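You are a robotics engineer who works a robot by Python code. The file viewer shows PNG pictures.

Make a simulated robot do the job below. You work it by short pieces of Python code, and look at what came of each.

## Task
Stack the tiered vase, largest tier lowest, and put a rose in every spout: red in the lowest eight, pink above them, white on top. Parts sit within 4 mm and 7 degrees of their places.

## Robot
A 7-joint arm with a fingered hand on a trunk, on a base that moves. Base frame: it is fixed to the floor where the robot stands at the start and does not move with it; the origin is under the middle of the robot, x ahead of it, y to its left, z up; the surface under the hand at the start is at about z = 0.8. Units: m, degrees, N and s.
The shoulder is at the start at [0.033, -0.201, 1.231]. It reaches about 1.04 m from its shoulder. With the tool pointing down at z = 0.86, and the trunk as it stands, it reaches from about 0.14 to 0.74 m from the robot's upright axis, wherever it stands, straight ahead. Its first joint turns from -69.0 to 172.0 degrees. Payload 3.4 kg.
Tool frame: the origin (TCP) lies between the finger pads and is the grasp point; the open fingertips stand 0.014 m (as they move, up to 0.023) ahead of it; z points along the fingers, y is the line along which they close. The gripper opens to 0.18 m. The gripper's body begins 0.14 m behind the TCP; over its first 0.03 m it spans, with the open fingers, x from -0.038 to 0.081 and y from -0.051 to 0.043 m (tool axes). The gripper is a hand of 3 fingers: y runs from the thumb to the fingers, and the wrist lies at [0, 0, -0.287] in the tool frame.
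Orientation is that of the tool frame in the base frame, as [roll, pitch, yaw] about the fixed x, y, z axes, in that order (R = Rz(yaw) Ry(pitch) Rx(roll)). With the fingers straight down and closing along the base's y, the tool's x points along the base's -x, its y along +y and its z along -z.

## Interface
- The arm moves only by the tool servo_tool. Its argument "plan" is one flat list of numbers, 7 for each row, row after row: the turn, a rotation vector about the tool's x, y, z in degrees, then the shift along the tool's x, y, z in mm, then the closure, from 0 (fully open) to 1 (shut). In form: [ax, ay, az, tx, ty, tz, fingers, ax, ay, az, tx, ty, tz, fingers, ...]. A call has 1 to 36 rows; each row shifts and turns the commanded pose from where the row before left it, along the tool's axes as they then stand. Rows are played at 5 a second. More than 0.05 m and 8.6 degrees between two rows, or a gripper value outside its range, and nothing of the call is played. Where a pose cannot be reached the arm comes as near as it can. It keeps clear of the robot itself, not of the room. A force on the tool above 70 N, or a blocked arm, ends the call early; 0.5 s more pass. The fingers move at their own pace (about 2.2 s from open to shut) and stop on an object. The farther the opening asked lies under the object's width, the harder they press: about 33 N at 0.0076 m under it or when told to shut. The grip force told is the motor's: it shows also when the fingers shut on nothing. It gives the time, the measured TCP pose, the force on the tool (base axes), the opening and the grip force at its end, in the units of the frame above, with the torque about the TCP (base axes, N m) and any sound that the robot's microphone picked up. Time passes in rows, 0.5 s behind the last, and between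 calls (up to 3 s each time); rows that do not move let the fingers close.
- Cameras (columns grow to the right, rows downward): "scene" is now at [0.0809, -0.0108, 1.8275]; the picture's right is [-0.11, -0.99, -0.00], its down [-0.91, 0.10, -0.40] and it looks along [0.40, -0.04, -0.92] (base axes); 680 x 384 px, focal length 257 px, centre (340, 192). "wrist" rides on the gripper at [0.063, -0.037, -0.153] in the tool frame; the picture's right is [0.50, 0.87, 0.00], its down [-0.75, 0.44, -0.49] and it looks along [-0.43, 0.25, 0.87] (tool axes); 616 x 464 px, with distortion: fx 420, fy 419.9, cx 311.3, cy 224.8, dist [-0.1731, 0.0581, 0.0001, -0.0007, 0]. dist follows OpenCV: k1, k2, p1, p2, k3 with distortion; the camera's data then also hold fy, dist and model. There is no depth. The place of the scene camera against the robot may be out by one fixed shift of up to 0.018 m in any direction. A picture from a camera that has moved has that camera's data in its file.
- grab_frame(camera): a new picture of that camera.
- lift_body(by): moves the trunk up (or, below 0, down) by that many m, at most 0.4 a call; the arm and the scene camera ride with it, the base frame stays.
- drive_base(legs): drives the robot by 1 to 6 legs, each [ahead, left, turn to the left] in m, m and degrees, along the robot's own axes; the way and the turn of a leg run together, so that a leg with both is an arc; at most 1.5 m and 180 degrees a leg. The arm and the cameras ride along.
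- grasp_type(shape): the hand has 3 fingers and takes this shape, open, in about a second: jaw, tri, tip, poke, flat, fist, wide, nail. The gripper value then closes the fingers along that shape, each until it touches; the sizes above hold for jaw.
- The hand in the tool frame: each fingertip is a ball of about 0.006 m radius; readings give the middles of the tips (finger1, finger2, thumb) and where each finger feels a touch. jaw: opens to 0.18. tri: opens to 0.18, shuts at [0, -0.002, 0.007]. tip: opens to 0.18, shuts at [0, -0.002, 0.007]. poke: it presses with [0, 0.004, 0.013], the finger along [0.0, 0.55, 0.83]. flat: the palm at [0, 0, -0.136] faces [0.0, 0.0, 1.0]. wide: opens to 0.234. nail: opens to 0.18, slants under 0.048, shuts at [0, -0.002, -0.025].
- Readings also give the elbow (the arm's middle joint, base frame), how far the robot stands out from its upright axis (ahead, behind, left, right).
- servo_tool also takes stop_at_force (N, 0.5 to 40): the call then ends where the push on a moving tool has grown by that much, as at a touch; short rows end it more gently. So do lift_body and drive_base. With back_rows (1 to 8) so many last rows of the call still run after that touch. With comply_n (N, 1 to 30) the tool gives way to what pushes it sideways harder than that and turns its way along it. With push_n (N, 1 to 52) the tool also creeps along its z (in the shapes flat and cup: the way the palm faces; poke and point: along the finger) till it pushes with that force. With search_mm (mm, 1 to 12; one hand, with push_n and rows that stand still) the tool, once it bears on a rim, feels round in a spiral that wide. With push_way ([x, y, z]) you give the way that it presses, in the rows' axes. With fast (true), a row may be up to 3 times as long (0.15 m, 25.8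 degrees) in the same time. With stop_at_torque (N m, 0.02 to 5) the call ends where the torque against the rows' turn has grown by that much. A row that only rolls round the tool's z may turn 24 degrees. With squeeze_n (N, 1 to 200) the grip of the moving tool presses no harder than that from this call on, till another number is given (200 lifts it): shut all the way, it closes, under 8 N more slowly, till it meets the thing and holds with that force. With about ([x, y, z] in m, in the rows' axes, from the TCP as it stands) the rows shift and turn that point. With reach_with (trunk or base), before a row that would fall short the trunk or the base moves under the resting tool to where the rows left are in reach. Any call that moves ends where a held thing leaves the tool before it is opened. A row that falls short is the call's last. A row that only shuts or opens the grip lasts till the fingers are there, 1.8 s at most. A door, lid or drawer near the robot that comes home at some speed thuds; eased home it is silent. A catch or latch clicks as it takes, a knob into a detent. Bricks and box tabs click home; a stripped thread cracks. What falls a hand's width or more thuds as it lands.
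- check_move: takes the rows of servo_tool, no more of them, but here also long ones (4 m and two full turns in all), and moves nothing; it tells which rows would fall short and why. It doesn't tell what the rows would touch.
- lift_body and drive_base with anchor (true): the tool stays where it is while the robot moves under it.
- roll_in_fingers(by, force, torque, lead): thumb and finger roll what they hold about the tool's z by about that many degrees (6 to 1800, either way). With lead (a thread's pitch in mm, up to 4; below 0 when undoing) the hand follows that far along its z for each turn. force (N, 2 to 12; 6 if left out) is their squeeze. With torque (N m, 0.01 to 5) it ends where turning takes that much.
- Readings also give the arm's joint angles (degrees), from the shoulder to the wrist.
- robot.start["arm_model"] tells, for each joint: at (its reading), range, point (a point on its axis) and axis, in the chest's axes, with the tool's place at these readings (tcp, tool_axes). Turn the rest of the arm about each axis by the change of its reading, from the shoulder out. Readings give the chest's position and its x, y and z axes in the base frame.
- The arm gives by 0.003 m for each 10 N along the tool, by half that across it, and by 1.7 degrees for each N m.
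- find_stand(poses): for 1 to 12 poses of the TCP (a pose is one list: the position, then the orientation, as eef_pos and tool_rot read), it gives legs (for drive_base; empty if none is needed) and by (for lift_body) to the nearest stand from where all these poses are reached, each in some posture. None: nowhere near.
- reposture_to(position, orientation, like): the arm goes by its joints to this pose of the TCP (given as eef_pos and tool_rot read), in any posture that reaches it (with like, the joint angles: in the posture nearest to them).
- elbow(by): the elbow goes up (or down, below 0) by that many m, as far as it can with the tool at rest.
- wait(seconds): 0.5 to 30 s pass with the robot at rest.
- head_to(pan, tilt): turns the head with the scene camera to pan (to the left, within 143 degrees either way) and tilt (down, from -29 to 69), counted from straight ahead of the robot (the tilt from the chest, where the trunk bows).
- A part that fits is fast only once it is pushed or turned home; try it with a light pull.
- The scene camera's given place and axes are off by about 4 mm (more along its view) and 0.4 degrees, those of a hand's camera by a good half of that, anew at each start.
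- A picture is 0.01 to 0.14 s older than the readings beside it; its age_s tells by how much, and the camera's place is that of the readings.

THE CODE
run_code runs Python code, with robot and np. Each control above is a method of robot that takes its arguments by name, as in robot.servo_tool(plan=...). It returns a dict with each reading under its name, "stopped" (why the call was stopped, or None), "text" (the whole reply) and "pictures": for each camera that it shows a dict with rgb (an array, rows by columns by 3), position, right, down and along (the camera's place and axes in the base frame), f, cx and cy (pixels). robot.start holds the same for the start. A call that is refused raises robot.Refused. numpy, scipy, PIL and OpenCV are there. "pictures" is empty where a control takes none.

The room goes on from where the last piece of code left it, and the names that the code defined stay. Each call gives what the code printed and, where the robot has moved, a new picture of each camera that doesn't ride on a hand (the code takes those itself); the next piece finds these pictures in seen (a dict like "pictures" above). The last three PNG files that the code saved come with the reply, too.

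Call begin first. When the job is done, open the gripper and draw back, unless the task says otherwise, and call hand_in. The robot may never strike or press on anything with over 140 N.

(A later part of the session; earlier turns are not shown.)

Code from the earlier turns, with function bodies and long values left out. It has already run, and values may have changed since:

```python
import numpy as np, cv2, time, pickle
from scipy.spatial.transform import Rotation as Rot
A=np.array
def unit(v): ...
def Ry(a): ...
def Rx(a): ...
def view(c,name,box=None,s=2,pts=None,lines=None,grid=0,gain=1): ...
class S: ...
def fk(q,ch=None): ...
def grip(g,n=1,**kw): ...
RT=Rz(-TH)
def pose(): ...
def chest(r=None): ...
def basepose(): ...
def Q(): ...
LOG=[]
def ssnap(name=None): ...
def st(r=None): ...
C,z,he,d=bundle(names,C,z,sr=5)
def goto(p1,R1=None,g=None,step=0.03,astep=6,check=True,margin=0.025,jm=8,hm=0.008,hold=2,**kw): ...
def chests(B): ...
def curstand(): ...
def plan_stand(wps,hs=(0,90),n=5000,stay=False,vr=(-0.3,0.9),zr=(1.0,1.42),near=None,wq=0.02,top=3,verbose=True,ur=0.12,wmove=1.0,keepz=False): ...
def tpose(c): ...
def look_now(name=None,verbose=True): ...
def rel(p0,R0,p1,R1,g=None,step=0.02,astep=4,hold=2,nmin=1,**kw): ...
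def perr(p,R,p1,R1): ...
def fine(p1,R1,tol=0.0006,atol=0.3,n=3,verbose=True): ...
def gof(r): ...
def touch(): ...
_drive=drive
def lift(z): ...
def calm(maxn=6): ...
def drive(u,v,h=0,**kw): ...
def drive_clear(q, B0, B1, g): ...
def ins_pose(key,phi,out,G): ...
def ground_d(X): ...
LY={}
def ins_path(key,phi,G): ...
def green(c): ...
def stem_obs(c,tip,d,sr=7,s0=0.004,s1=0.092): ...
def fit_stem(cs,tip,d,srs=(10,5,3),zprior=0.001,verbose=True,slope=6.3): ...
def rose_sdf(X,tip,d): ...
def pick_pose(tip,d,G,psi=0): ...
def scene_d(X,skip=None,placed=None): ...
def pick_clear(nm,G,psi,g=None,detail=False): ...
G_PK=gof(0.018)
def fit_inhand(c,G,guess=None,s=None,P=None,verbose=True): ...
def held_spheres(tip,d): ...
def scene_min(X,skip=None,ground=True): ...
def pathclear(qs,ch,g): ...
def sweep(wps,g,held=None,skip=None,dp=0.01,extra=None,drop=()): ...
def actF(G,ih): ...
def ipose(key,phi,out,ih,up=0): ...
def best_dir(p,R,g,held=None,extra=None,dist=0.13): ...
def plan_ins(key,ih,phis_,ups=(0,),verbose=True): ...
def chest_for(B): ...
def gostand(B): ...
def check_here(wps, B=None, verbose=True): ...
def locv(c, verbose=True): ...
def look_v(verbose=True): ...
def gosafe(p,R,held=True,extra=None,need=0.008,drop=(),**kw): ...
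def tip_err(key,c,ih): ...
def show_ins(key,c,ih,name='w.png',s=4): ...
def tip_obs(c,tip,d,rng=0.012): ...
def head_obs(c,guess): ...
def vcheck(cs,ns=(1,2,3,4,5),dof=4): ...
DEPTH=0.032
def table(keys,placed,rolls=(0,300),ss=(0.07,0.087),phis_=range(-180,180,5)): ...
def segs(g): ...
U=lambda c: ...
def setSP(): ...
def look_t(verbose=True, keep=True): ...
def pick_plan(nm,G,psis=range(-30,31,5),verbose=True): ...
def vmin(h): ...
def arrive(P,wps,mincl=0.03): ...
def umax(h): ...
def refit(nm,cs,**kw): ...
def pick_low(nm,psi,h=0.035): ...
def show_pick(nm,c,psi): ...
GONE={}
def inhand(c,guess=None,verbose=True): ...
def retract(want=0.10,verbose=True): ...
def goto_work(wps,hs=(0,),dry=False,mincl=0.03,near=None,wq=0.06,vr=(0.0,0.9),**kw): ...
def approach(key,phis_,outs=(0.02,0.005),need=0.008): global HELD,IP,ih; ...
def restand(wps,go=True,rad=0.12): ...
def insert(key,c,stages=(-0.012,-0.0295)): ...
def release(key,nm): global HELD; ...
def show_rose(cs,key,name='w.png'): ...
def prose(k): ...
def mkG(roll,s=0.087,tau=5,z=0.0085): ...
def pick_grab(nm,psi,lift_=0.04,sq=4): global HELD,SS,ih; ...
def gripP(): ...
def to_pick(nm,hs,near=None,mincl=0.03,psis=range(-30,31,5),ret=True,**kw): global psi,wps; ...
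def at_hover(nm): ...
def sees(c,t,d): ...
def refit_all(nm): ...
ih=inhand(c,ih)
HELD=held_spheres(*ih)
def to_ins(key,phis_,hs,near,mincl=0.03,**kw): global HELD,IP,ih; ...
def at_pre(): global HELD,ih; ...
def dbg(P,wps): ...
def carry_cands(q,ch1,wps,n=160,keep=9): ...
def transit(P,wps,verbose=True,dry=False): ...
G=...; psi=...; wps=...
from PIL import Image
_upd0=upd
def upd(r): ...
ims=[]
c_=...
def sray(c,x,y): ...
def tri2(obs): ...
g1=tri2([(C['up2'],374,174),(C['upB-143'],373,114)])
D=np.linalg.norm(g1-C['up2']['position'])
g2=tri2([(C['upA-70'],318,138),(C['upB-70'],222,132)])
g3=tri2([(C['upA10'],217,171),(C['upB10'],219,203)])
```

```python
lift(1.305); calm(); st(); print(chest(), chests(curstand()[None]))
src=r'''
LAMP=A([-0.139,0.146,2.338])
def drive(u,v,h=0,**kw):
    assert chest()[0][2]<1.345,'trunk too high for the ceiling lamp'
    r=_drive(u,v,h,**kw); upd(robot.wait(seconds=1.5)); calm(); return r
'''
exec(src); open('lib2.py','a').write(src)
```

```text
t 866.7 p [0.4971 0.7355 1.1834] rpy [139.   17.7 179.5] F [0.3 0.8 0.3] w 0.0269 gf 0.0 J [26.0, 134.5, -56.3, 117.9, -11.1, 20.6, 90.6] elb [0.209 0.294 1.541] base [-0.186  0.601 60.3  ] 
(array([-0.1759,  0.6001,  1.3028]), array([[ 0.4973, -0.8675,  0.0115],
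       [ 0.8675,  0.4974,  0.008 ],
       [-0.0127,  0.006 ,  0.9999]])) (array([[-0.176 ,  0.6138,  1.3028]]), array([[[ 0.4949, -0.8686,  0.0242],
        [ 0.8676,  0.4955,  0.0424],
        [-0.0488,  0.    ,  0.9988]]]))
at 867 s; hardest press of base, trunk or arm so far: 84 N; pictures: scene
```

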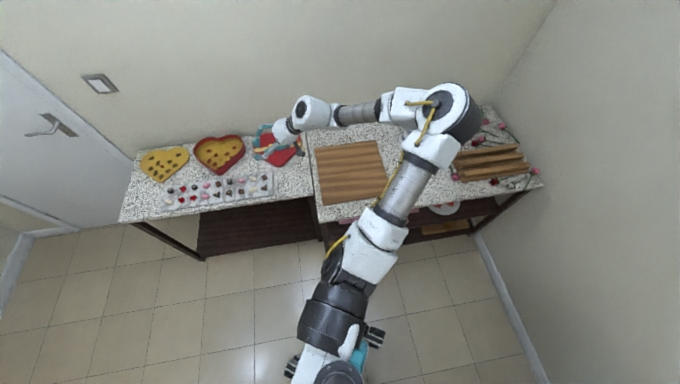

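```python
src=r'''
def chests(B):
    Rh=Rot.from_euler('z',B[:,2:3],degrees=True).as_matrix()
    return np.c_[B[:,0],B[:,1],B[:,3]]+Rh@A([0.004,-0.009,0]),Rh@Ry(0.7)@Rx(0.3)
'''
exec(src); open('lib2.py','a').write(src)
print(chests(curstand()[None]),fk(Q(),chest())[2][1])
ORDER=[('R1',(2,0),-65),('P3',(4,0),-55),('P2',(3,45),95),('P5',(4,90),85),('R4',(1,315),-65),('P4',(3,315),-100),('R6',(2,270),-95),('R5',(1,225),-85),('P6',(4,270),-110),('P7',(3,225),-115),('W',(5,0),-60),('R7',(2,180),90),('R8',(1,135),88),('P8',(4,180),90)]
for i,(n_,k,ph) in enumerate(ORDER):
    LYs=dict(LY)
    for m_,_,_ in ORDER[:i]: LY.pop(m_)
    psi_,w=pick_plan(n_,G,verbose=False); w2=[ins_pose(k,ph,0.05,G),ins_pose(k,ph,-DEPTH,G)]; o1=[];o2=[]
    for h in (0,30,60,90):
        for ww,o in ((w,o1),(w2,o2)):
            P=plan_stand(ww,hs=(h,),n=1200,keepz=True,verbose=False,wmove=0.2); o.append('-' if P is None else '%d/%d'%(P['jm'],P['cl']*1000))
    LY.clear(); LY.update(LYs); print(n_,psi_,o1,k,o2)
```

```text
(array([[-0.1767,  0.6004,  1.3028]]), array([[[ 0.4954, -0.8686,  0.0106],
        [ 0.8686,  0.4955,  0.008 ],
        [-0.0122,  0.0052,  0.9999]]])) [0.0045 0.5152 1.3022]
R1 0 ['33/19', '32/19', '39/19', '38/19'] (2, 0) ['-', '35/50', '32/50', '33/50']
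P3 0 ['33/88', '33/88', '34/88', '35/88'] (4, 0) ['38/94', '33/94', '32/94', '34/76']
P2 30 ['33/67', '32/67', '34/67', '31/67'] (3, 45) ['32/91', '33/105', '55/117', '46/123']
P5 -5 ['-', '36/36', '33/36', '37/36'] (4, 90) ['43/119', '37/103', '34/139', '23/50']
R4 0 ['32/61', '35/71', '34/71', '33/71'] (1, 315) ['35/74', '39/74', '32/74', '32/67']
P4 5 ['32/76', '33/90', '33/82', '33/80'] (3, 315) ['35/111', '46/110', '33/91', '31/52']
R6 20 ['-', '-', '-', '-'] (2, 270) ['54/66', '39/66', '31/56', '13/42']
R5 0 ['38/115', '35/139', '38/139', '35/95'] (1, 225) ['35/76', '47/76', '34/76', '29/76']
P6 0 ['-', '19/32', '34/45', '39/46'] (4, 270) ['33/100', '41/118', '32/82', '9/86']
P7 -25 ['33/82', '32/82', '36/82', '35/82'] (3, 225) ['34/87', '50/89', '32/112', '14/93']
W 0 ['32/91', '35/82', '32/91', '26/59'] (5, 0) ['33/132', '33/130', '32/101', '32/53']
R7 30 ['-', '13/40', '22/54', '34/46'] (2, 180) ['33/86', '32/86', '33/86', '24/86']
R8 -15 ['38/134', '34/134', '28/124', '22/103'] (1, 135) ['33/36', '33/36', '30/31', '12/36']
P8 0 ['37/12', '36/12', '34/12', '-'] (4, 180) ['32/129', '32/140', '26/78', '13/67']
at 867 s; hardest press of base, trunk or arm so far: 84 N; pictures: none, as the robot has not moved
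```

```python
nm='R1'; G=mkG(0,0.087,z=0.0076); c=to_pick(nm,(60,),mincl=0.02,psis=(-8,),vr=(-0.1,0.6),ret=False)
```

```text
R1 psi -8 clear 23.7 vase table 9.6 hover sweep (0.03750819572806358, 'vase')
B [-0.078  0.185 60.     1.303] q [ 25. 114. -99.  63. -11.  50. 105.] [  29.  100. -109.   55.   -3.   43.  100.] jm 33 cl 0.040
transit via [-0.18  0.15 60.3 ] [-0.01 -0.03  0.19 -0.  ] [ 21. 129. -92.  60. -12.  68. 104.] clearance 0.094  drive 0.114
from here: jm 17 cl 0.040 jump 3 [  28.   99. -107.   55.   -4.   44.  101.]
STOP stopped in row 10: the arm was blocked; the commanded pose is now the measured one
t 890.0 p [ 0.7459 -0.1634  0.9171] rpy [172.   -2.6 138.8] F [-0.6  0.1 -0.4] w 0.0269 gf 0.0 J [26.2, 109.3, -102.9, 55.1, -6.2, 53.5, 101.3] elb [ 0.404 -0.119  1.393] base [-0.087  0.186 60.6  ] 
loc n 225 d [ 0.1 -0.  -2. ] [-0.03  0.03  0.07] res px 0.06
stem n [28] tips [False] tip [ 801.7 -191.7  802.5] az 143.3 slope 6.3 res 0.15 dia 4.8
R1 shift 0.5 mm, 3.7 deg
loc n 205 d [-1.3 -0.7 -1. ] [-0.   -0.06 -0.05] res px 0.06
stem n [44, 28] tips [True, False] tip [ 802.1 -191.9  802. ] az 143.2 slope 6.1 res 0.16 dia 4.9
R1 shift 1.2 mm, 0.2 deg
(2.3, 'head') {'table': 9.2, 'head': 2.3}
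at 895 s; hardest press of base, trunk or arm so far: 84 N; pictures: scene, w.png
```

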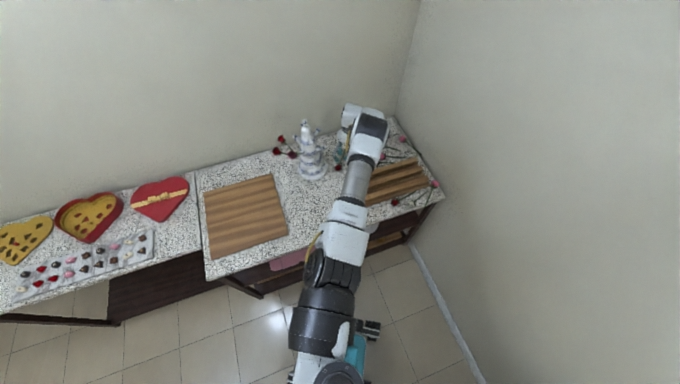

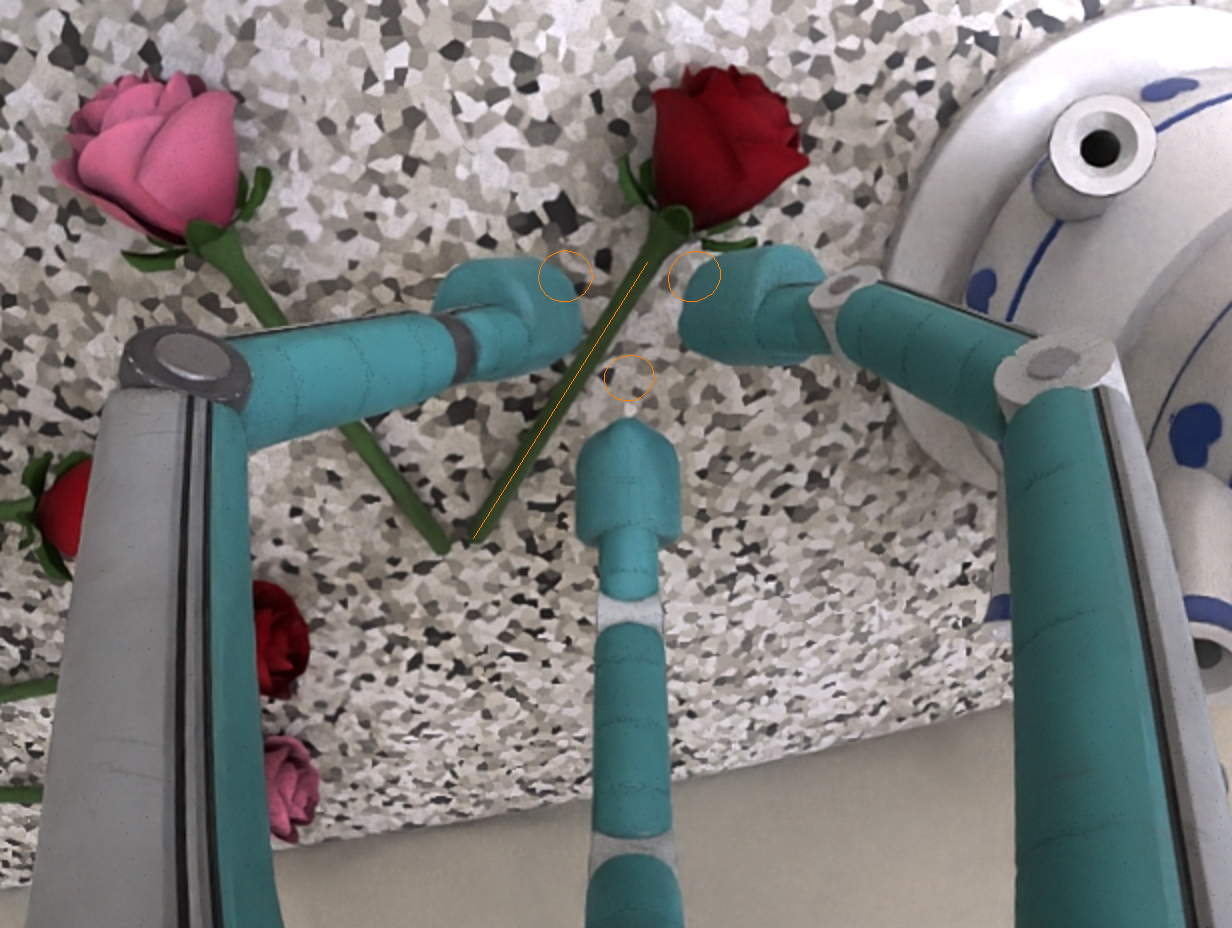

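```python
for r in LOG[-16:]: print(r['clock'],r['stopped'],(RT@A(r['eef_pos'])).round(4),r['tool_rot'],r['contact_force'],(RT@A(r['chest position'])).round(4),r['chest axes'][2],r['robot x, y, heading'],r['joint angles'],[k for k in r if k not in LOG[-1]])
print(wps[0][0])
```

```text
879.0 None [ 0.7125 -0.1763  1.1321] [172.0, -1.1, 146.7] [-0.5, 1.1, -0.4] [-0.0547  0.1733  1.3043] [0.0244, 0.0027, 0.9997] [-0.0992, 0.1721, 67.3] [21.6, 133.5, -91.1, 66.2, -13.2, 66.1, 105.2] []
880.5 None [ 0.7392 -0.1902  1.1118] [172.6, -2.5, 146.6] [1.3, 0.6, -2.1] [-0.0435  0.1678  1.3026] [0.0291, 0.0011, 0.9996] [-0.0958, 0.1712, 67.8] [21.3, 128.9, -92.0, 60.1, -12.1, 68.4, 104.0] []
881.2 None [ 0.7169 -0.1785  1.1287] [172.2, -1.3, 146.7] [0.6, 0.2, 0.3] [-0.0752  0.1863  1.3042] [0.0047, 0.0114, 0.9999] [-0.0983, 0.1712, 67.6] [21.3, 126.9, -92.6, 57.2, -11.4, 69.6, 103.4] []
881.9 None [ 0.6876 -0.1638  1.1525] [171.9, 0.0, 146.8] [-0.1, 0.6, 2.1] [-0.1031  0.1992  1.3042] [-0.0114, 0.0175, 0.9998] [-0.1077, 0.1743, 67.6] [21.3, 128.8, -92.1, 59.5, -11.8, 68.8, 103.8] []
882.6 None [ 0.6885 -0.164   1.1526] [172.0, 0.3, 146.7] [0.1, -1.0, 1.7] [-0.0885  0.1915  1.3052] [0.0013, 0.0119, 0.9999] [-0.1094, 0.1768, 67.5] [21.3, 132.6, -91.1, 64.8, -13.0, 66.5, 104.9] []
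885.8 stopped in row 10: the arm was blocked; the commanded pose is now the measured one [ 0.7498 -0.1646  0.9135] [172.1, -2.6, 146.0] [-0.1, 0.7, -0.7] [-0.0542  0.1736  1.3036] [0.0266, 0.0021, 0.9996] [-0.1047, 0.1714, 67.3] [26.1, 110.8, -101.9, 57.4, -7.6, 52.4, 102.1] ["joints allow a turn about the tool's z of", 'stopped in row 10']
886.5 None [ 0.7515 -0.1659  0.9096] [172.1, -3.1, 145.8] [-1.0, 0.2, -1.2] [-0.0608  0.1786  1.3038] [0.021, 0.0049, 0.9998] [-0.1019, 0.1736, 67.7] [26.4, 108.0, -103.6, 53.2, -5.5, 54.6, 101.0] []
887.2 None [ 0.7364 -0.159   0.9216] [171.9, -2.3, 145.8] [-0.1, -0.9, -0.3] [-0.0813  0.1885  1.3034] [0.0058, 0.0109, 0.9999] [-0.1116, 0.1702, 67.5] [26.6, 107.5, -104.2, 52.3, -4.8, 55.1, 100.5] []
887.9 None [ 0.7246 -0.1529  0.9343] [171.8, -1.7, 145.7] [0.5, -1.2, 1.0] [-0.0916  0.1945  1.3037] [0.0001, 0.013, 0.9999] [-0.1118, 0.1782, 67.6] [26.4, 109.2, -103.3, 54.8, -5.8, 53.8, 101.1] []
888.6 None [ 0.7286 -0.1536  0.9326] [171.8, -1.6, 146.0] [0.1, -0.4, 0.7] [-0.0822  0.1889  1.3046] [0.0082, 0.0094, 0.9999] [-0.1115, 0.1782, 67.6] [26.0, 110.8, -102.0, 57.3, -7.2, 52.6, 101.8] []
889.3 None [ 0.739  -0.1604  0.9213] [172.1, -2.3, 146.0] [-0.4, 0.2, 0.0] [-0.0664  0.1796  1.3043] [0.0184, 0.0054, 0.9998] [-0.1089, 0.1729, 67.6] [26.1, 110.8, -102.1, 57.5, -7.2, 52.4, 101.8] []
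890.0 None [ 0.7459 -0.1634  0.9171] [172.0, -2.6, 145.8] [-0.6, 0.0, -0.4] [-0.0649  0.1796  1.3032] [0.019, 0.0054, 0.9998] [-0.1088, 0.1737, 67.6] [26.2, 109.3, -102.9, 55.1, -6.2, 53.5, 101.3] []
890.8 None [ 0.7437 -0.1619  0.9169] [172.0, -2.5, 145.8] [-0.2, 0.3, -0.6] [-0.0673  0.1806  1.3034] [0.0173, 0.0061, 0.9998] [-0.1092, 0.1738, 67.6] [26.2, 109.2, -102.9, 55.0, -6.1, 53.6, 101.3] ["joints allow a turn about the tool's z of"]
892.0 None [ 0.7362 -0.1588  0.9259] [171.9, -2.1, 145.8] [0.0, 0.9, -1.1] [-0.074   0.1844  1.3041] [0.0127, 0.0077, 0.9999] [-0.1046, 0.1738, 67.5] [26.1, 110.2, -102.4, 56.5, -6.7, 53.0, 101.6] []
894.5 None [ 0.732  -0.1439  0.8525] [172.1, -1.5, 149.8] [0.1, -0.1, 0.3] [-0.0744  0.185   1.3048] [0.0117, 0.0084, 0.9999] [-0.1041, 0.1735, 67.5] [27.9, 103.1, -107.5, 55.0, -2.7, 47.6, 95.8] ["joints allow a turn about the tool's z of"]
895.2 None [ 0.732  -0.1437  0.8536] [172.1, -1.5, 149.8] [1.1, 0.1, -0.5] [-0.0744  0.1849  1.3048] [0.0117, 0.0084, 0.9999] [-0.1051, 0.1753, 67.6] [27.9, 103.3, -107.6, 55.1, -2.7, 47.5, 95.7] []
[ 0.7241 -0.1527  0.9384]
at 895 s; hardest press of base, trunk or arm so far: 84 N; pictures: none, as the robot has not moved
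```

```python
src=r'''
def calm(maxn=30,n=4):
    h=[pose()[0]]
    for i in range(maxn):
        upd(robot.wait(seconds=0.6)); h.append(pose()[0])
        if len(h)>=n and np.ptp(A(h[-n:]),axis=0).max()<0.0012: break
        if len(h)==2 and n==2: break
    if i>5: print('calm after %.1f s, sway %.0f mm'%(0.6*(i+1),1000*np.linalg.norm(np.ptp(A(h),axis=0))))
def drive(u,v,h=0,**kw):
    assert chest()[0][2]<1.345,'trunk too high for the ceiling lamp'
    t0=S.r['clock']; r=_drive(u,v,h,**kw); t1=S.r['clock']; calm(); return r
def gosafe(p,R,held=True,extra=None,need=0.008,drop=(),**kw):
    p0,R0=pose(); c,k=sweep([(p0,R0),(A(p,float),R)],S.g,HELD if held else None,extra=extra,drop=drop)
    if c<need: print('NOT MOVED: sweep',round(c,4),k); return None
    kw.setdefault('step',0.018); kw.setdefault('astep',4)
    r=goto(p,R,hm=-0.02,margin=0.018,**kw)
    if r is not None and r['stopped']: return None
    return r
'''
exec(src); open('lib2.py','a').write(src)
calm(); refit_all(nm); t,d=LY[nm]
ok=pick_grab(nm,psi); print(ok); st(); view(S.pk,'w.png',s=1.5,gain=1.3)
```

```text
stem n [44, 27, 35, 22, 21, 12, 25, 14, 9, 26] tips [True, False, True, True, True, True, True, False, False, True] tip [ 801.1 -191.7  802.5] az 143.3 slope 7.2 res 0.22 dia 4.7
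R1 shift 2.5 mm, 1.1 deg
at stem [-0.6 -0.7  0.3] [-0.12  0.01 -0.16]
w 0.0058 gf 3.6 {'touch': [[0.0037, 0.0012, 0.0071], [-0.0047, 0.0005, 0.0071], [0.0, -0.0055, 0.0083]]} [[5.1, 5.2, 7.3], [-6.1, 5.1, 6.0], [0.0, -10.8, 6.9]] s 0.0871
inhand n 31 tip True [-87.1  -2.1   8.3] yaw -0.9 dtau -5.0 dx [-0.  -1.1  0.2] tip px [225.8 317.1]
(array([365.8,  85. ]), 6102) w 0.0058 {'touch': [[0.004, 0.0006, 0.008], [-0.0044, 0.0014, 0.0071], [-0.0005, -0.0063, 0.0085]]}
True
t 905.2 p [ 0.732  -0.1391  0.8606] rpy [172.3  -2.2 142.3] F [ 0.2 -0.1  0.1] w 0.0058 gf 4.1 J [26.5, 103.6, -105.5, 54.9, -3.6, 48.8, 97.1] elb [ 0.415 -0.107  1.355] base [-0.083  0.187 60.6  ]
at 905 s; hardest press of base, trunk or arm so far: 84 N; pictures: scene, w.png
```

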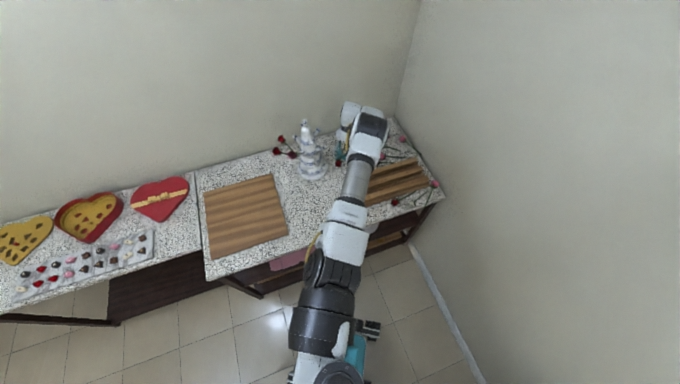

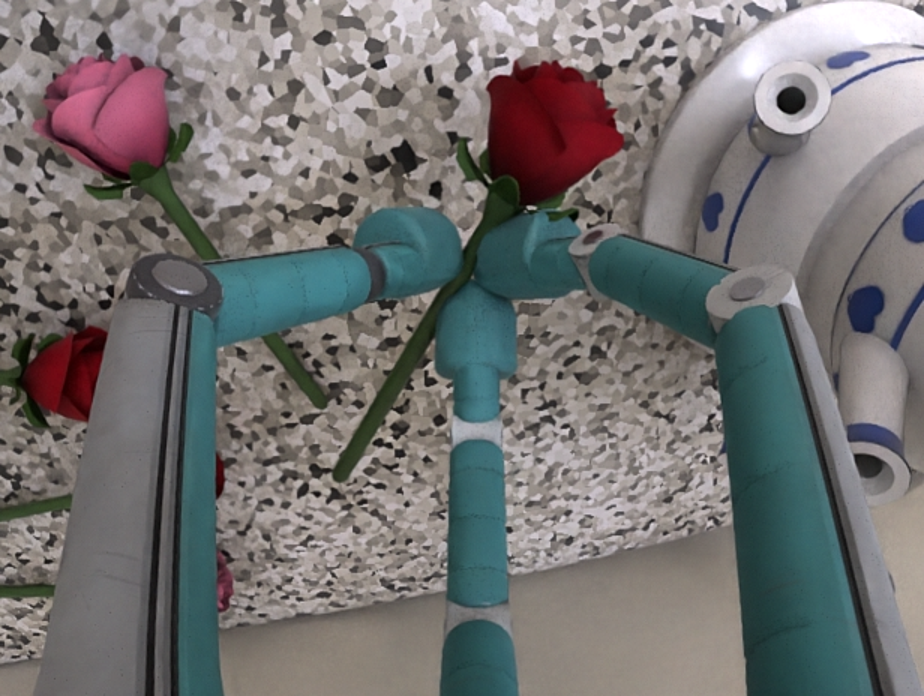

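```python
src=r'''
def tz(n=3):
    zs=[]; cnt=[]
    for i in range(n):
        if i: upd(robot.wait(seconds=0.5))
        t=[x[2] for x in (S.r.get('touch') or []) if x is not None]; zs+=t; cnt.append(len(t))
    return (np.mean(zs)*1000 if zs else np.nan),np.mean(cnt)
def close_on(sq=4,lo=5.7,hi=6.85,aim=6.3):
    for i in range(4):
        grip(gof(0.0128),2,squeeze_n=sq); grip(1.0,4,squeeze_n=sq); z,n=tz(); print(' pinch z %.1f contacts %.1f'%(z,n),'w',S.r['gripper_width'],'gf',S.r['gripper_force'])
        if not n: return False
        if (lo<=z<=hi and n>2) or i==3: return True
        grip(gof(0.0145),2); p,R=pose(); dz=np.clip((z-aim)*1.3,-2,2)*1e-3
        if n<=2 and z<aim: dz=-0.0015
        rel(p,R,p+R[:,2]*dz,R,step=0.001,stop_at_force=2.5)
        c=look_now(verbose=False); print('  moved to z',(tpose(c)[0]*1000).round(1))
def pick_grab(nm,psi,lift_=0.04,sq=4):
    global ih,HELD,SS
    p,R=pick_pose(*LY[nm],G,psi)
    c=fine(p-R[:,2]*0.022,R,tol=0.0009,atol=0.5,n=2,verbose=False); p0,R0=tpose(c)
    r=rel(p0,R0,p,R,step=0.004,stop_at_force=2.5)
    if r['stopped']: st(); return False
    for i in range(3):
        c=look_now(verbose=False); p0,R0=tpose(c); e,a=perr(p0,R0,p,R); print('at stem',e,a,(p0*1000).round(1))
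        if (np.linalg.norm(e)<1.3 and abs(e@R[:,2])<0.6) or i==2: break
        rel(p0,R0,p,R,step=0.002,stop_at_force=2.5)
    if np.linalg.norm(e)>3: return False
    S.pk0=c; t,d=LY[nm]
    if not close_on(sq): return False
    c=look_now(verbose=False); p0,R0=tpose(c); fs=fit_stem([c],t,d,srs=(6,4,3),verbose=False,tipz=t[2],slope=np.degrees(np.arcsin(d[2])))
    SS=float((p0+R0@G['P']-t)@d); print('s',round(SS,4),'' if fs is None else round(float((p0+R0@G['P']-fs[0])@fs[1]),4))
    p0,R0=pose(); r=rel(p0,R0,p0+A([0,0,lift_]),R0,step=0.005,stop_at_force=3)
    c=look_now(verbose=False); S.pk=c; ih=inhand(c); print(head_obs(c,(367,85)),'w',S.r['gripper_width'],touch())
    if ih is None: return False
    HELD=held_spheres(*ih); GONE[nm]=LY.pop(nm); return True
'''
exec(src); open('lib2.py','a').write(src)
p,R=pose(); rel(p,R,p-A([0,0,0.037]),R,step=0.004,stop_at_force=2); grip(G_PK,3); HELD=None; LY[nm]=GONE.pop(nm)
p,R=pose(); rel(p,R,p-R[:,2]*0.03,R,step=0.006); calm(n=3)
c=look_now('l'); refit(nm,[c],srs=(8,5,3),slope=6.9); show_pick(nm,c,psi)
```

```text
loc n 204 d [-0.2  0.2 -0.8] [ 0.02 -0.09  0.05] res px 0.07
stem n [44] tips [True] tip [ 798.7 -195.4  802.5] az 141.1 slope 6.9 res 0.12 dia 4.9
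R1 shift 1.2 mm, 2.2 deg
at 912 s; hardest press of base, trunk or arm so far: 84 N; pictures: scene, w.png
```

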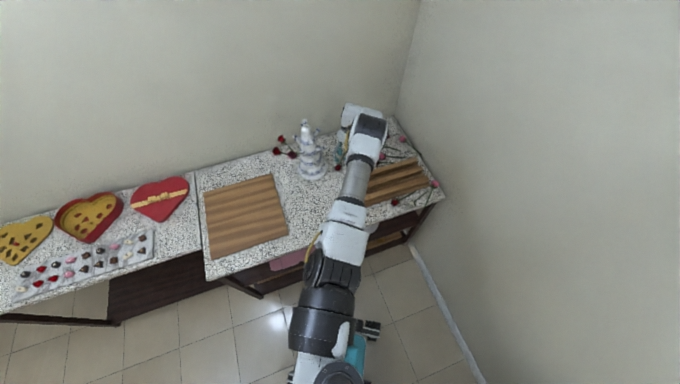

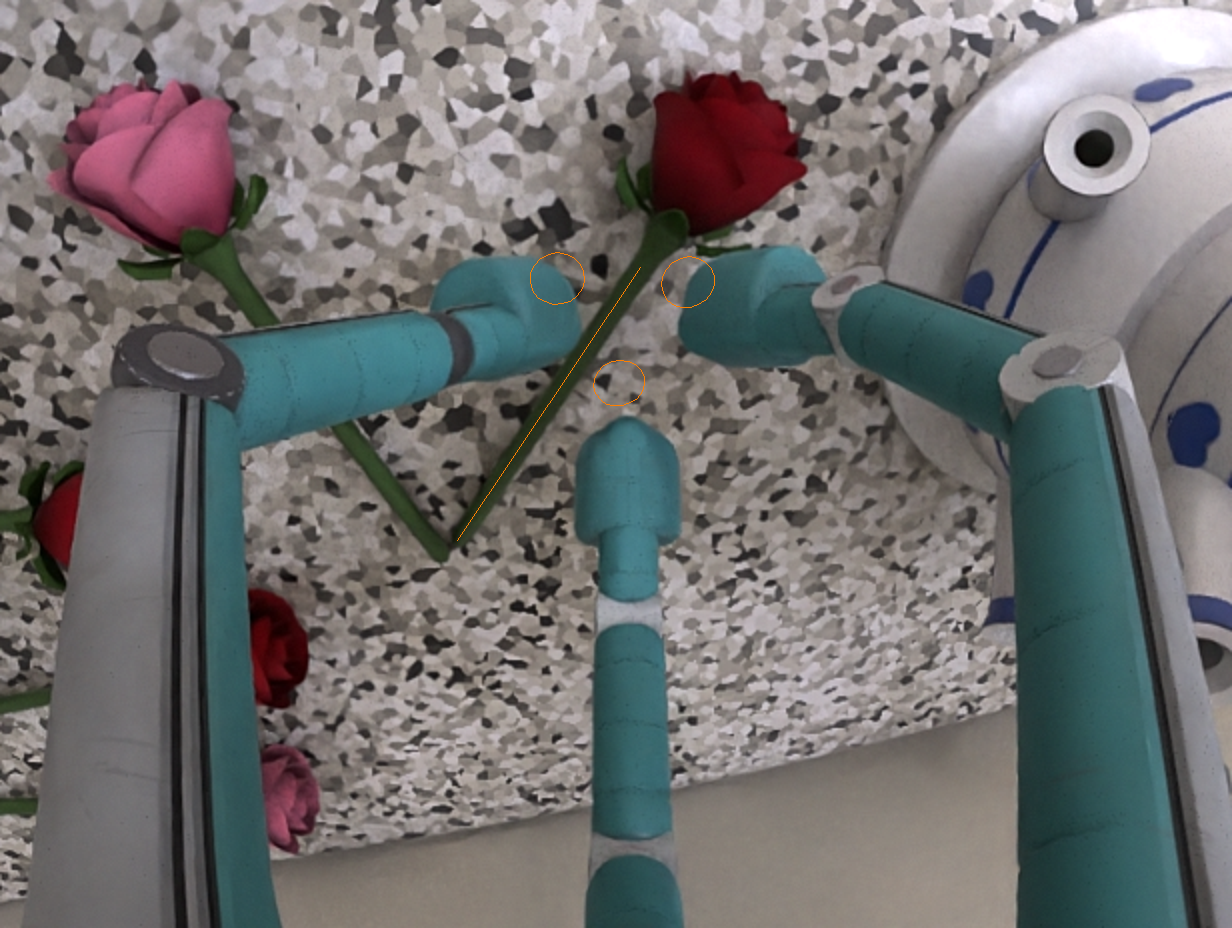

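```python
G=mkG(0,0.087,tau=2,z=0.0066); print({k:round(v*1000,1) for k,v in pick_clear(nm,G,psi,detail=True).items() if v<0.025})
ok=pick_grab(nm,psi); print(ok); st(); view(S.pk,'w.png',s=1.5,gain=1.3)
if ok:
    key=(2,0); IP=plan_ins(key,ih,range(-80,-49,5))
    for hs in ((30,),(60,),(90,)): plan_stand(IP['wps'],hs=hs,keepz=True,near=Q(),top=3,wq=0.04,vr=(-0.25,0.9))
```

```text
{'table': 10.0, 'head': 2.8}
at stem [-0.7  0.2 -0.1] [ 0.06 -0.02  0.2 ] [ 732.4 -140.   819.7]
 pinch z 5.9 contacts 3.0 w 0.004 gf 3.4
s 0.0879 0.0924
inhand n 31 tip True [-87.7  -1.   -0.3] yaw -1.1 dtau -6.0 dx [-0.  -0.2  0.1] tip px [224.7 330.4]
(array([365.4,  86.9]), 6345) w 0.004 {'touch': [[0.0034, 0.0016, 0.006], [-0.0027, 0.0028, 0.0062], [-0.0001, -0.0046, 0.0054]]}
True
t 921.0 p [ 0.7341 -0.1411  0.8596] rpy [172.1  -4.9 140.7] F [ 0.  -0.7  0.5] w 0.004 gf 3.9 J [30.3, 101.3, -109.7, 49.8, -2.1, 53.8, 98.0] elb [ 0.418 -0.108  1.343] base [-0.083  0.187 60.6  ] 
[(-80, 0, 9, 'back'), (-75, 0, 11, 'vase'), (-70, 0, 11, 'vase'), (-65, 0, 11, 'vase'), (-60, 0, 12, 'vase'), (-55, 0, 5, 'vase'), (-50, 0, -1, 'vase')]
phi -60 up 0 clear 11.9 vase in (array([-0.4472, -0.8944,  0.    ]), 0.015716758117079736, 'vase', 0.043672739088535306) out (array([ 0.    , -0.7071,  0.7071]), 0.01629758019219753, 'own', 0.06893831446946536)
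B [-0.026 -0.06  30.     1.305] q0 [ 25.  46.   4.  73. 100. -59.  66.] q1 [ 31.  49.   2.  74.  99. -60.  72.] jm 55 cl 0.062 jump 5 sc 33.9
B [ 0.014 -0.03  30.     1.305] q0 [ 14.  48.  13.  83. 102. -59.  68.] q1 [ 19.  51.  11.  84. 102. -60.  74.] jm 55 cl 0.060 jump 4 sc 32.9
B [-0.004  0.005 30.     1.305] q0 [ 19.  45.  18.  75.  98. -68.  64.] q1 [ 24.  48.  16.  76.  97. -69.  70.] jm 46 cl 0.062 jump 4 sc 32.8
B [ 0.025  0.065 60.     1.305] q0 [  23.  105. -106.   59. -113.  -80.   -7.] q1 [  21.  111.  -99.   61. -117.  -78.   -2.] jm 35 cl 0.062 jump 5 sc 38.5
B [ 0.025 -0.102 60.     1.305] q0 [  3. 111. -77. 101.  84.  61. 139.] q1 [  2. 117. -76. 102.  83.  61. 144.] jm 28 cl 0.062 jump 5 sc 38.5
B [ 0.025 -0.105 60.     1.305] q0 [ -6. 112. -72. 101.  87.  64. 138.] q1 [ -6. 119. -71. 102.  86.  65. 144.] jm 28 cl 0.062 jump 5 sc 38.3
B [-0.025 -0.246 90.     1.305] q0 [  27.  113. -121.   96.   99.   75.  142.] q1 [  24.  120. -117.   97.   96.   71.  147.] jm 25 cl 0.062 jump 4 sc 34.8
B [ 0.005 -0.214 90.     1.305] q0 [   8.  110. -117.  100.  105.   89.  141.] q1 [   6.  117. -115.  102.  103.   87.  146.] jm 26 cl 0.062 jump 4 sc 34.6
B [ 0.009 -0.242 90.     1.305] q0 [  -2.  110. -106.  103.  109.   89.  140.] q1 [  -3.  117. -106.  104.  107.   88.  145.] jm 26 cl 0.062 jump 4 sc 34.1
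at 921 s; hardest press of base, trunk or arm so far: 84 N; pictures: scene, w.png
```

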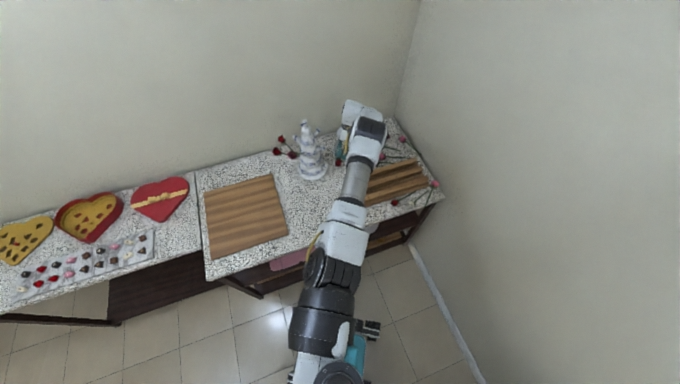

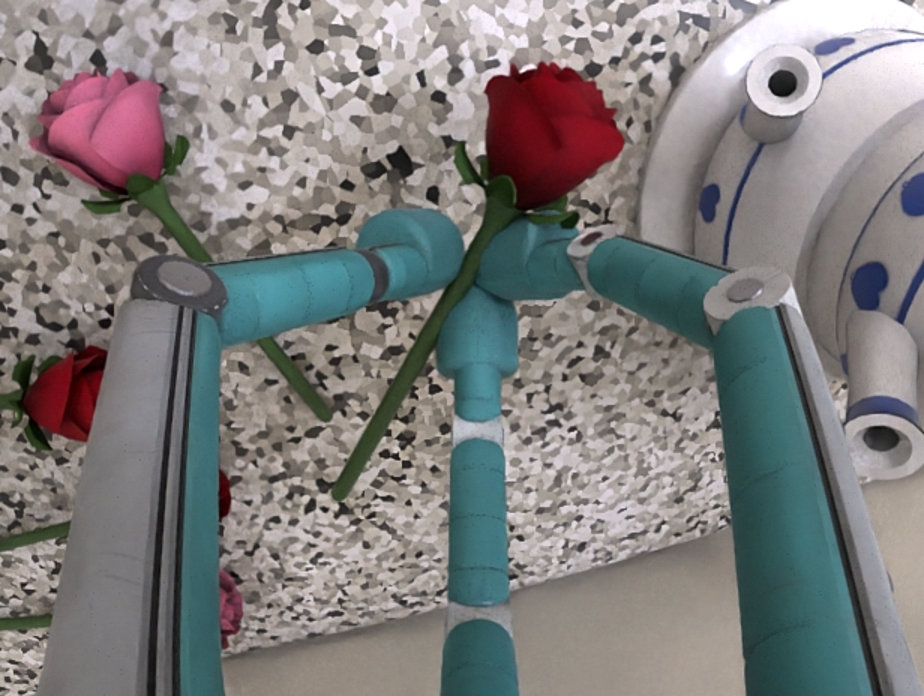

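```python
p,R=pose(); r=gosafe(p+A([0.0,-0.03,0.08]),R,need=0.002); 
c=to_ins(key,(-70,-65,-60),(60,),A([23,105,-106,59,-113,-80,-7.]),mincl=0.03,vr=(0.0,0.3))
```

```text
phi -60 clear 11.9 [-0.45 -0.89  0.  ] [ 0.   -0.71  0.71]
retract [-0.1  -0.1   0.07] [0.068 0.129 0.041]
B [ 0.025  0.065 60.     1.305] q [  25.  105. -106.   59. -114.  -80.   -7.] [  23.  112.  -99.   61. -118.  -78.   -2.] jm 35 cl 0.062
transit via [-0.2   0.19 60.6 ] [-0.11 -0.05  0.1   0.  ] [  23.  124. -112.   80. -115.  -87.  -14.] clearance 0.114  drive 0.083
calm after 18.0 s, sway 70 mm
from here: jm 22 cl 0.062 jump 5 [  22.  112.  -99.   62. -118.  -77.   -2.]
calm after 6.6 s, sway 21 mm
t 967.7 p [ 0.8414 -0.112   1.0161] rpy [-114.8  -51.1   -5. ] F [-0.1 -0.1 -0.3] w 0.0 gf 4.4 J [25.4, 106.3, -108.0, 60.2, -112.7, -80.8, -8.2] elb [ 0.522 -0.24   1.371] base [ 0.028  0.061 60.7  ] 
 look_t [37, 47, 57, 69, 0] gran 164 d [-0.   0.4  0.8] [-0.09 -0.01  0.  ] yaw [-0.2, 1.4, 1.9, 2.2, 0.1] res 0.19
stem not seen in hand 0
(array([116.5,  34.2]), 2195) 0.0 3.7 {}
check the rose
at 969 s; hardest press of base, trunk or arm so far: 84 N; pictures: scene, w.png
```

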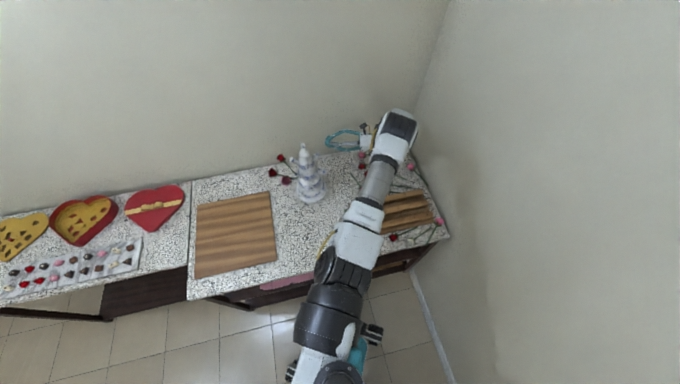

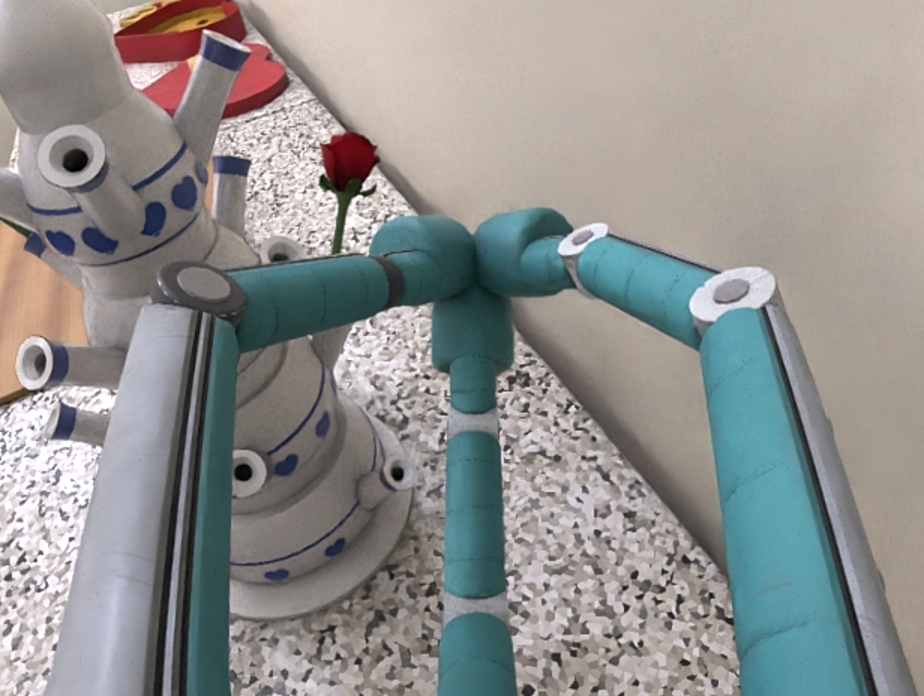

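```python
HELD=None
for r in LOG:
    if r['clock']>920: print(r['clock'],r['stopped'],(RT@A(r['eef_pos'])).round(3),A(r['tool_rot']).round(0),r['gripper_width'],r['gripper_force'],r.get('touch'),[ (k,r[k]) for k in r if k not in LOG[-1] and 'joints allow' not in k and k not in('touch','mean force')])
c_=ssnap(); Image.fromarray(c_['rgb'][100:300,250:490]).resize((1440,1200),Image.BICUBIC).save('b0.png')
```

```text
921.0 None [ 0.734 -0.141  0.86 ] [172.  -5. 148.] 0.004 3.9 [[0.0034, 0.0016, 0.006], [-0.0027, 0.0028, 0.0062], [-0.0001, -0.0046, 0.0054]] []
922.7 None [ 0.732 -0.171  0.938] [172.  -5. 148.] 0.004 4.1 [[0.0028, 0.0016, 0.0059], [-0.0028, 0.0019, 0.0062], [-0.0002, -0.0049, 0.006]] []
925.4 None [ 0.632 -0.271  1.009] [172.  -5. 148.] 0.004 4.2 [[0.0027, 0.0018, 0.0063], [-0.0025, 0.0023, 0.0062], [0.0002, -0.0056, 0.0058]] []
927.5 None [ 0.52  -0.272  1.002] [172.  -6. 148.] 0.004 4.3 [[0.0032, 0.0026, 0.0065], [-0.0032, 0.0016, 0.0061], [-0.0001, -0.0055, 0.0058]] []
928.1 None [ 0.488 -0.258  1.029] [171.  -4. 148.] 0.0039 3.9 [[0.0033, 0.0023, 0.0046], [-0.0037, 0.0028, 0.0059], [-0.0003, -0.0052, 0.0062]] []
928.7 None [ 0.529 -0.275  1.001] [172.  -6. 148.] 0.0039 4.0 [[0.002, 0.0017, 0.0056], None, [-0.0003, -0.0059, 0.0059]] []
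929.3 None [ 0.535 -0.278  0.992] [172.  -6. 148.] 0.0039 4.3 [[0.0028, 0.0014, 0.0053], None, [0.0001, -0.0054, 0.0063]] []
929.9 None [ 0.493 -0.261  1.024] [172.  -4. 148.] 0.0039 3.5 [[0.0034, 0.0018, 0.0061], None, [0.0004, -0.0054, 0.0057]] []
930.5 None [ 0.514 -0.269  1.013] [172.  -5. 148.] 0.0039 2.5 [[0.0015, 0.0022, 0.0056], None, [0.0014, -0.005, 0.0047]] []
931.1 None [ 0.54  -0.281  0.988] [172.  -7. 148.] 0.0026 2.9 [[0.0032, 0.0008, 0.0058], None, [0.0009, -0.004, 0.0054]] []
931.7 None [ 0.504 -0.264  1.014] [172.  -5. 148.] 0.0 2.2 None [('heard', 'thud, thud')]
932.4 None [ 0.496 -0.26   1.025] [172.  -4. 148.] 0.0 4.0 None []
933.0 None [ 0.528 -0.275  1.   ] [172.  -6. 148.] 0.0 4.3 None []
933.6 None [ 0.528 -0.276  0.998] [172.  -6. 148.] 0.0 3.9 None []
934.2 None [ 0.498 -0.262  1.022] [172.  -4. 148.] 0.0 4.5 None []
934.8 None [ 0.517 -0.27   1.009] [172.  -5. 148.] 0.0 4.2 None []
935.4 None [ 0.534 -0.279  0.991] [172.  -6. 148.] 0.0 4.2 None []
936.0 None [ 0.507 -0.267  1.015] [172.  -5. 148.] 0.0 4.1 None []
936.6 None [ 0.508 -0.267  1.015] [172.  -5. 148.] 0.0 3.8 None []
937.2 None [ 0.532 -0.279  0.995] [172.  -6. 148.] 0.0 4.0 None []
937.8 None [ 0.517 -0.269  1.007] [172.  -5. 148.] 0.0 3.9 None []
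938.4 None [ 0.504 -0.264  1.018] [172.  -4. 148.] 0.0 4.4 None []
939.0 None [ 0.526 -0.275  1.   ] [172.  -6. 148.] 0.0 3.9 None []
939.6 None [ 0.524 -0.274  1.003] [172.  -6. 148.] 0.0 4.1 None []
940.2 None [ 0.505 -0.265  1.018] [172.  -5. 148.] 0.0 4.4 None []
940.8 None [ 0.52  -0.271  1.006] [172.  -5. 148.] 0.0 3.8 None []
941.4 None [ 0.525 -0.274  1.   ] [172.  -6. 148.] 0.0 4.1 None []
942.0 None [ 0.508 -0.267  1.012] [172.  -5. 148.] 0.0 4.2 None []
942.6 None [ 0.515 -0.269  1.01 ] [172.  -5. 148.] 0.0 4.5 None []
943.2 None [ 0.524 -0.275  1.001] [172.  -6. 148.] 0.0 3.7 None []
943.8 None [ 0.515 -0.27   1.009] [172.  -5. 148.] 0.0 3.6 None []
944.4 None [ 0.514 -0.269  1.011] [172.  -5. 148.] 0.0 4.2 None []
945.0 None [ 0.522 -0.273  1.006] [172.  -5. 148.] 0.0 4.1 None []
945.6 None [ 0.518 -0.272  1.007] [172.  -5. 148.] 0.0 4.2 None []
947.7 None [ 0.646 -0.391  1.143] [-131.   15. -130.] 0.0 3.9 None []
949.5 None [ 0.701 -0.244  1.157] [-110.  -29.  -68.] 0.0 4.1 None []
951.5 None [ 0.503 -0.036  1.112] [-115.  -51.    2.] 0.0 4.3 None []
952.1 None [ 0.504 -0.036  1.113] [-115.  -51.    2.] 0.0 4.1 None []
952.7 None [ 0.504 -0.036  1.113] [-115.  -51.    2.] 0.0 4.0 None []
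953.3 None [ 0.504 -0.036  1.113] [-115.  -51.    2.] 0.0 4.5 None []
956.3 None [ 0.731 -0.157  1.115] [-115.  -51.    3.] 0.0 3.7 None []
956.9 None [ 0.743 -0.162  1.106] [-114.  -50.    2.] 0.0 3.9 None []
957.5 None [ 0.73  -0.157  1.115] [-115.  -51.    2.] 0.0 3.9 None []
958.1 None [ 0.727 -0.154  1.116] [-115.  -51.    3.] 0.0 4.1 None []
958.7 None [ 0.738 -0.162  1.11 ] [-115.  -50.    2.] 0.0 4.2 None []
959.3 None [ 0.734 -0.158  1.112] [-115.  -51.    2.] 0.0 4.2 None []
959.9 None [ 0.728 -0.155  1.117] [-115.  -51.    2.] 0.0 3.6 None []
960.5 None [ 0.735 -0.159  1.111] [-115.  -51.    2.] 0.0 4.3 None []
961.1 None [ 0.732 -0.158  1.113] [-115.  -51.    2.] 0.0 4.1 None []
961.7 None [ 0.732 -0.158  1.113] [-115.  -51.    2.] 0.0 4.0 None []
962.3 None [ 0.732 -0.158  1.113] [-115.  -51.    2.] 0.0 3.5 None []
962.9 None [ 0.732 -0.158  1.113] [-115.  -51.    2.] 0.0 3.7 None []
965.9 None [ 0.841 -0.112  1.016] [-115.  -51.    2.] 0.0 4.3 None []
966.5 None [ 0.841 -0.112  1.016] [-115.  -51.    2.] 0.0 4.3 None []
967.1 None [ 0.841 -0.112  1.016] [-115.  -51.    2.] 0.0 3.7 None []
967.7 None [ 0.841 -0.112  1.016] [-115.  -51.    2.] 0.0 4.4 None []
968.7 None [ 0.841 -0.112  1.016] [-115.  -51.    2.] 0.0 3.7 None []
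at 969 s; hardest press of base, trunk or arm so far: 84 N; pictures: b0.png
```

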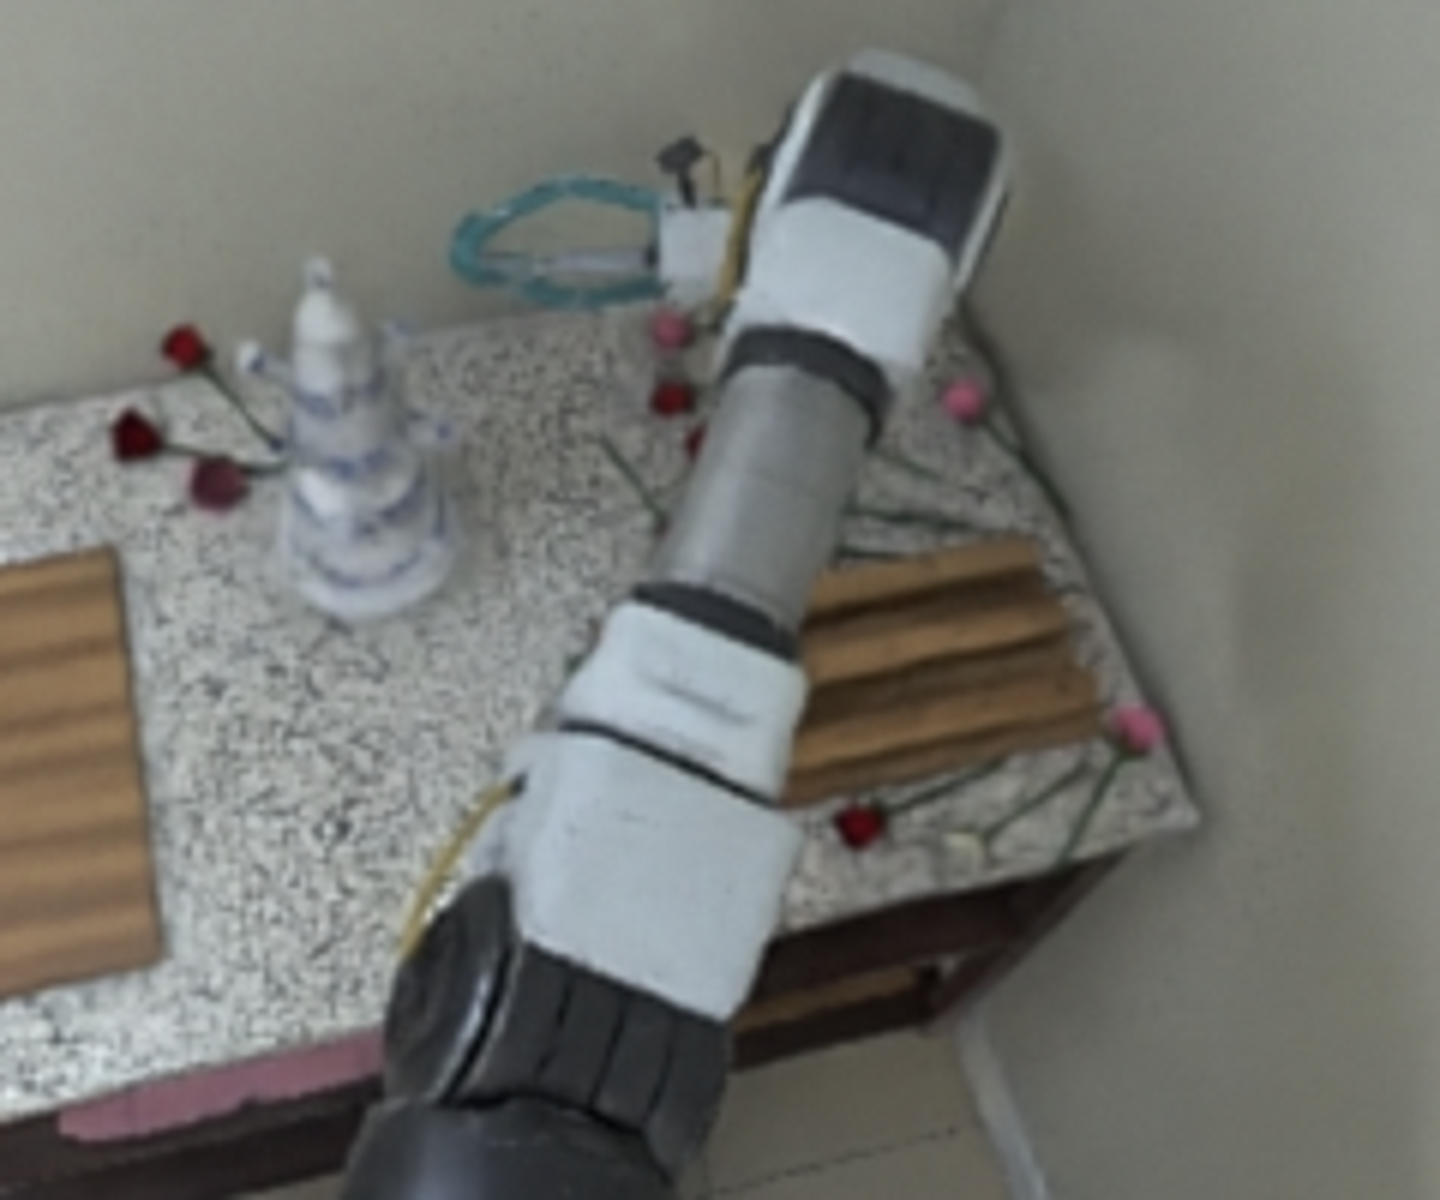

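```python
_upd1=_upd0
def upd(r):
    _upd0(r)
    for k in r:
        if 'leant' in k or 'bump' in k or 'struck' in k or k=='heard': print('!!!',r.get('clock'),k,r[k])
    return r
p,R=pose(); r=gosafe(p+A([-0.11,-0.05,0.1]),R,need=0.02); calm()
b=basepose(); print(drive_clear(Q(),b,[-0.15,0.35,b[2]],S.g),drive_clear(Q(),b,[-0.2,0.1,b[2]],S.g))
t0=S.r['clock']; r=_drive(-0.2,0.1,b[2],stop_at_force=10); print(S.r['clock']-t0); hh=[]
for i in range(8): upd(robot.wait(seconds=0.5)); hh.append(pose()[0][0])
print(np.round(hh,4)); st()
```

```text
0.04804219423642263 0.07858977714346754
5.2999999999999545
[0.5054 0.5055 0.5055 0.5055 0.5054 0.5054 0.5054 0.5055]
t 982.4 p [ 0.5055 -0.1263  1.1157] rpy [-115.   -51.    -5.1] F [-0.2 -0.7 -0.5] w 0.0 gf 3.9 J [22.8, 125.5, -113.4, 81.3, -115.0, -87.8, -14.3] elb [ 0.231 -0.217  1.484] base [-0.199  0.098 60.4  ]
at 982 s; hardest press of base, trunk or arm so far: 84 N; pictures: scene
```

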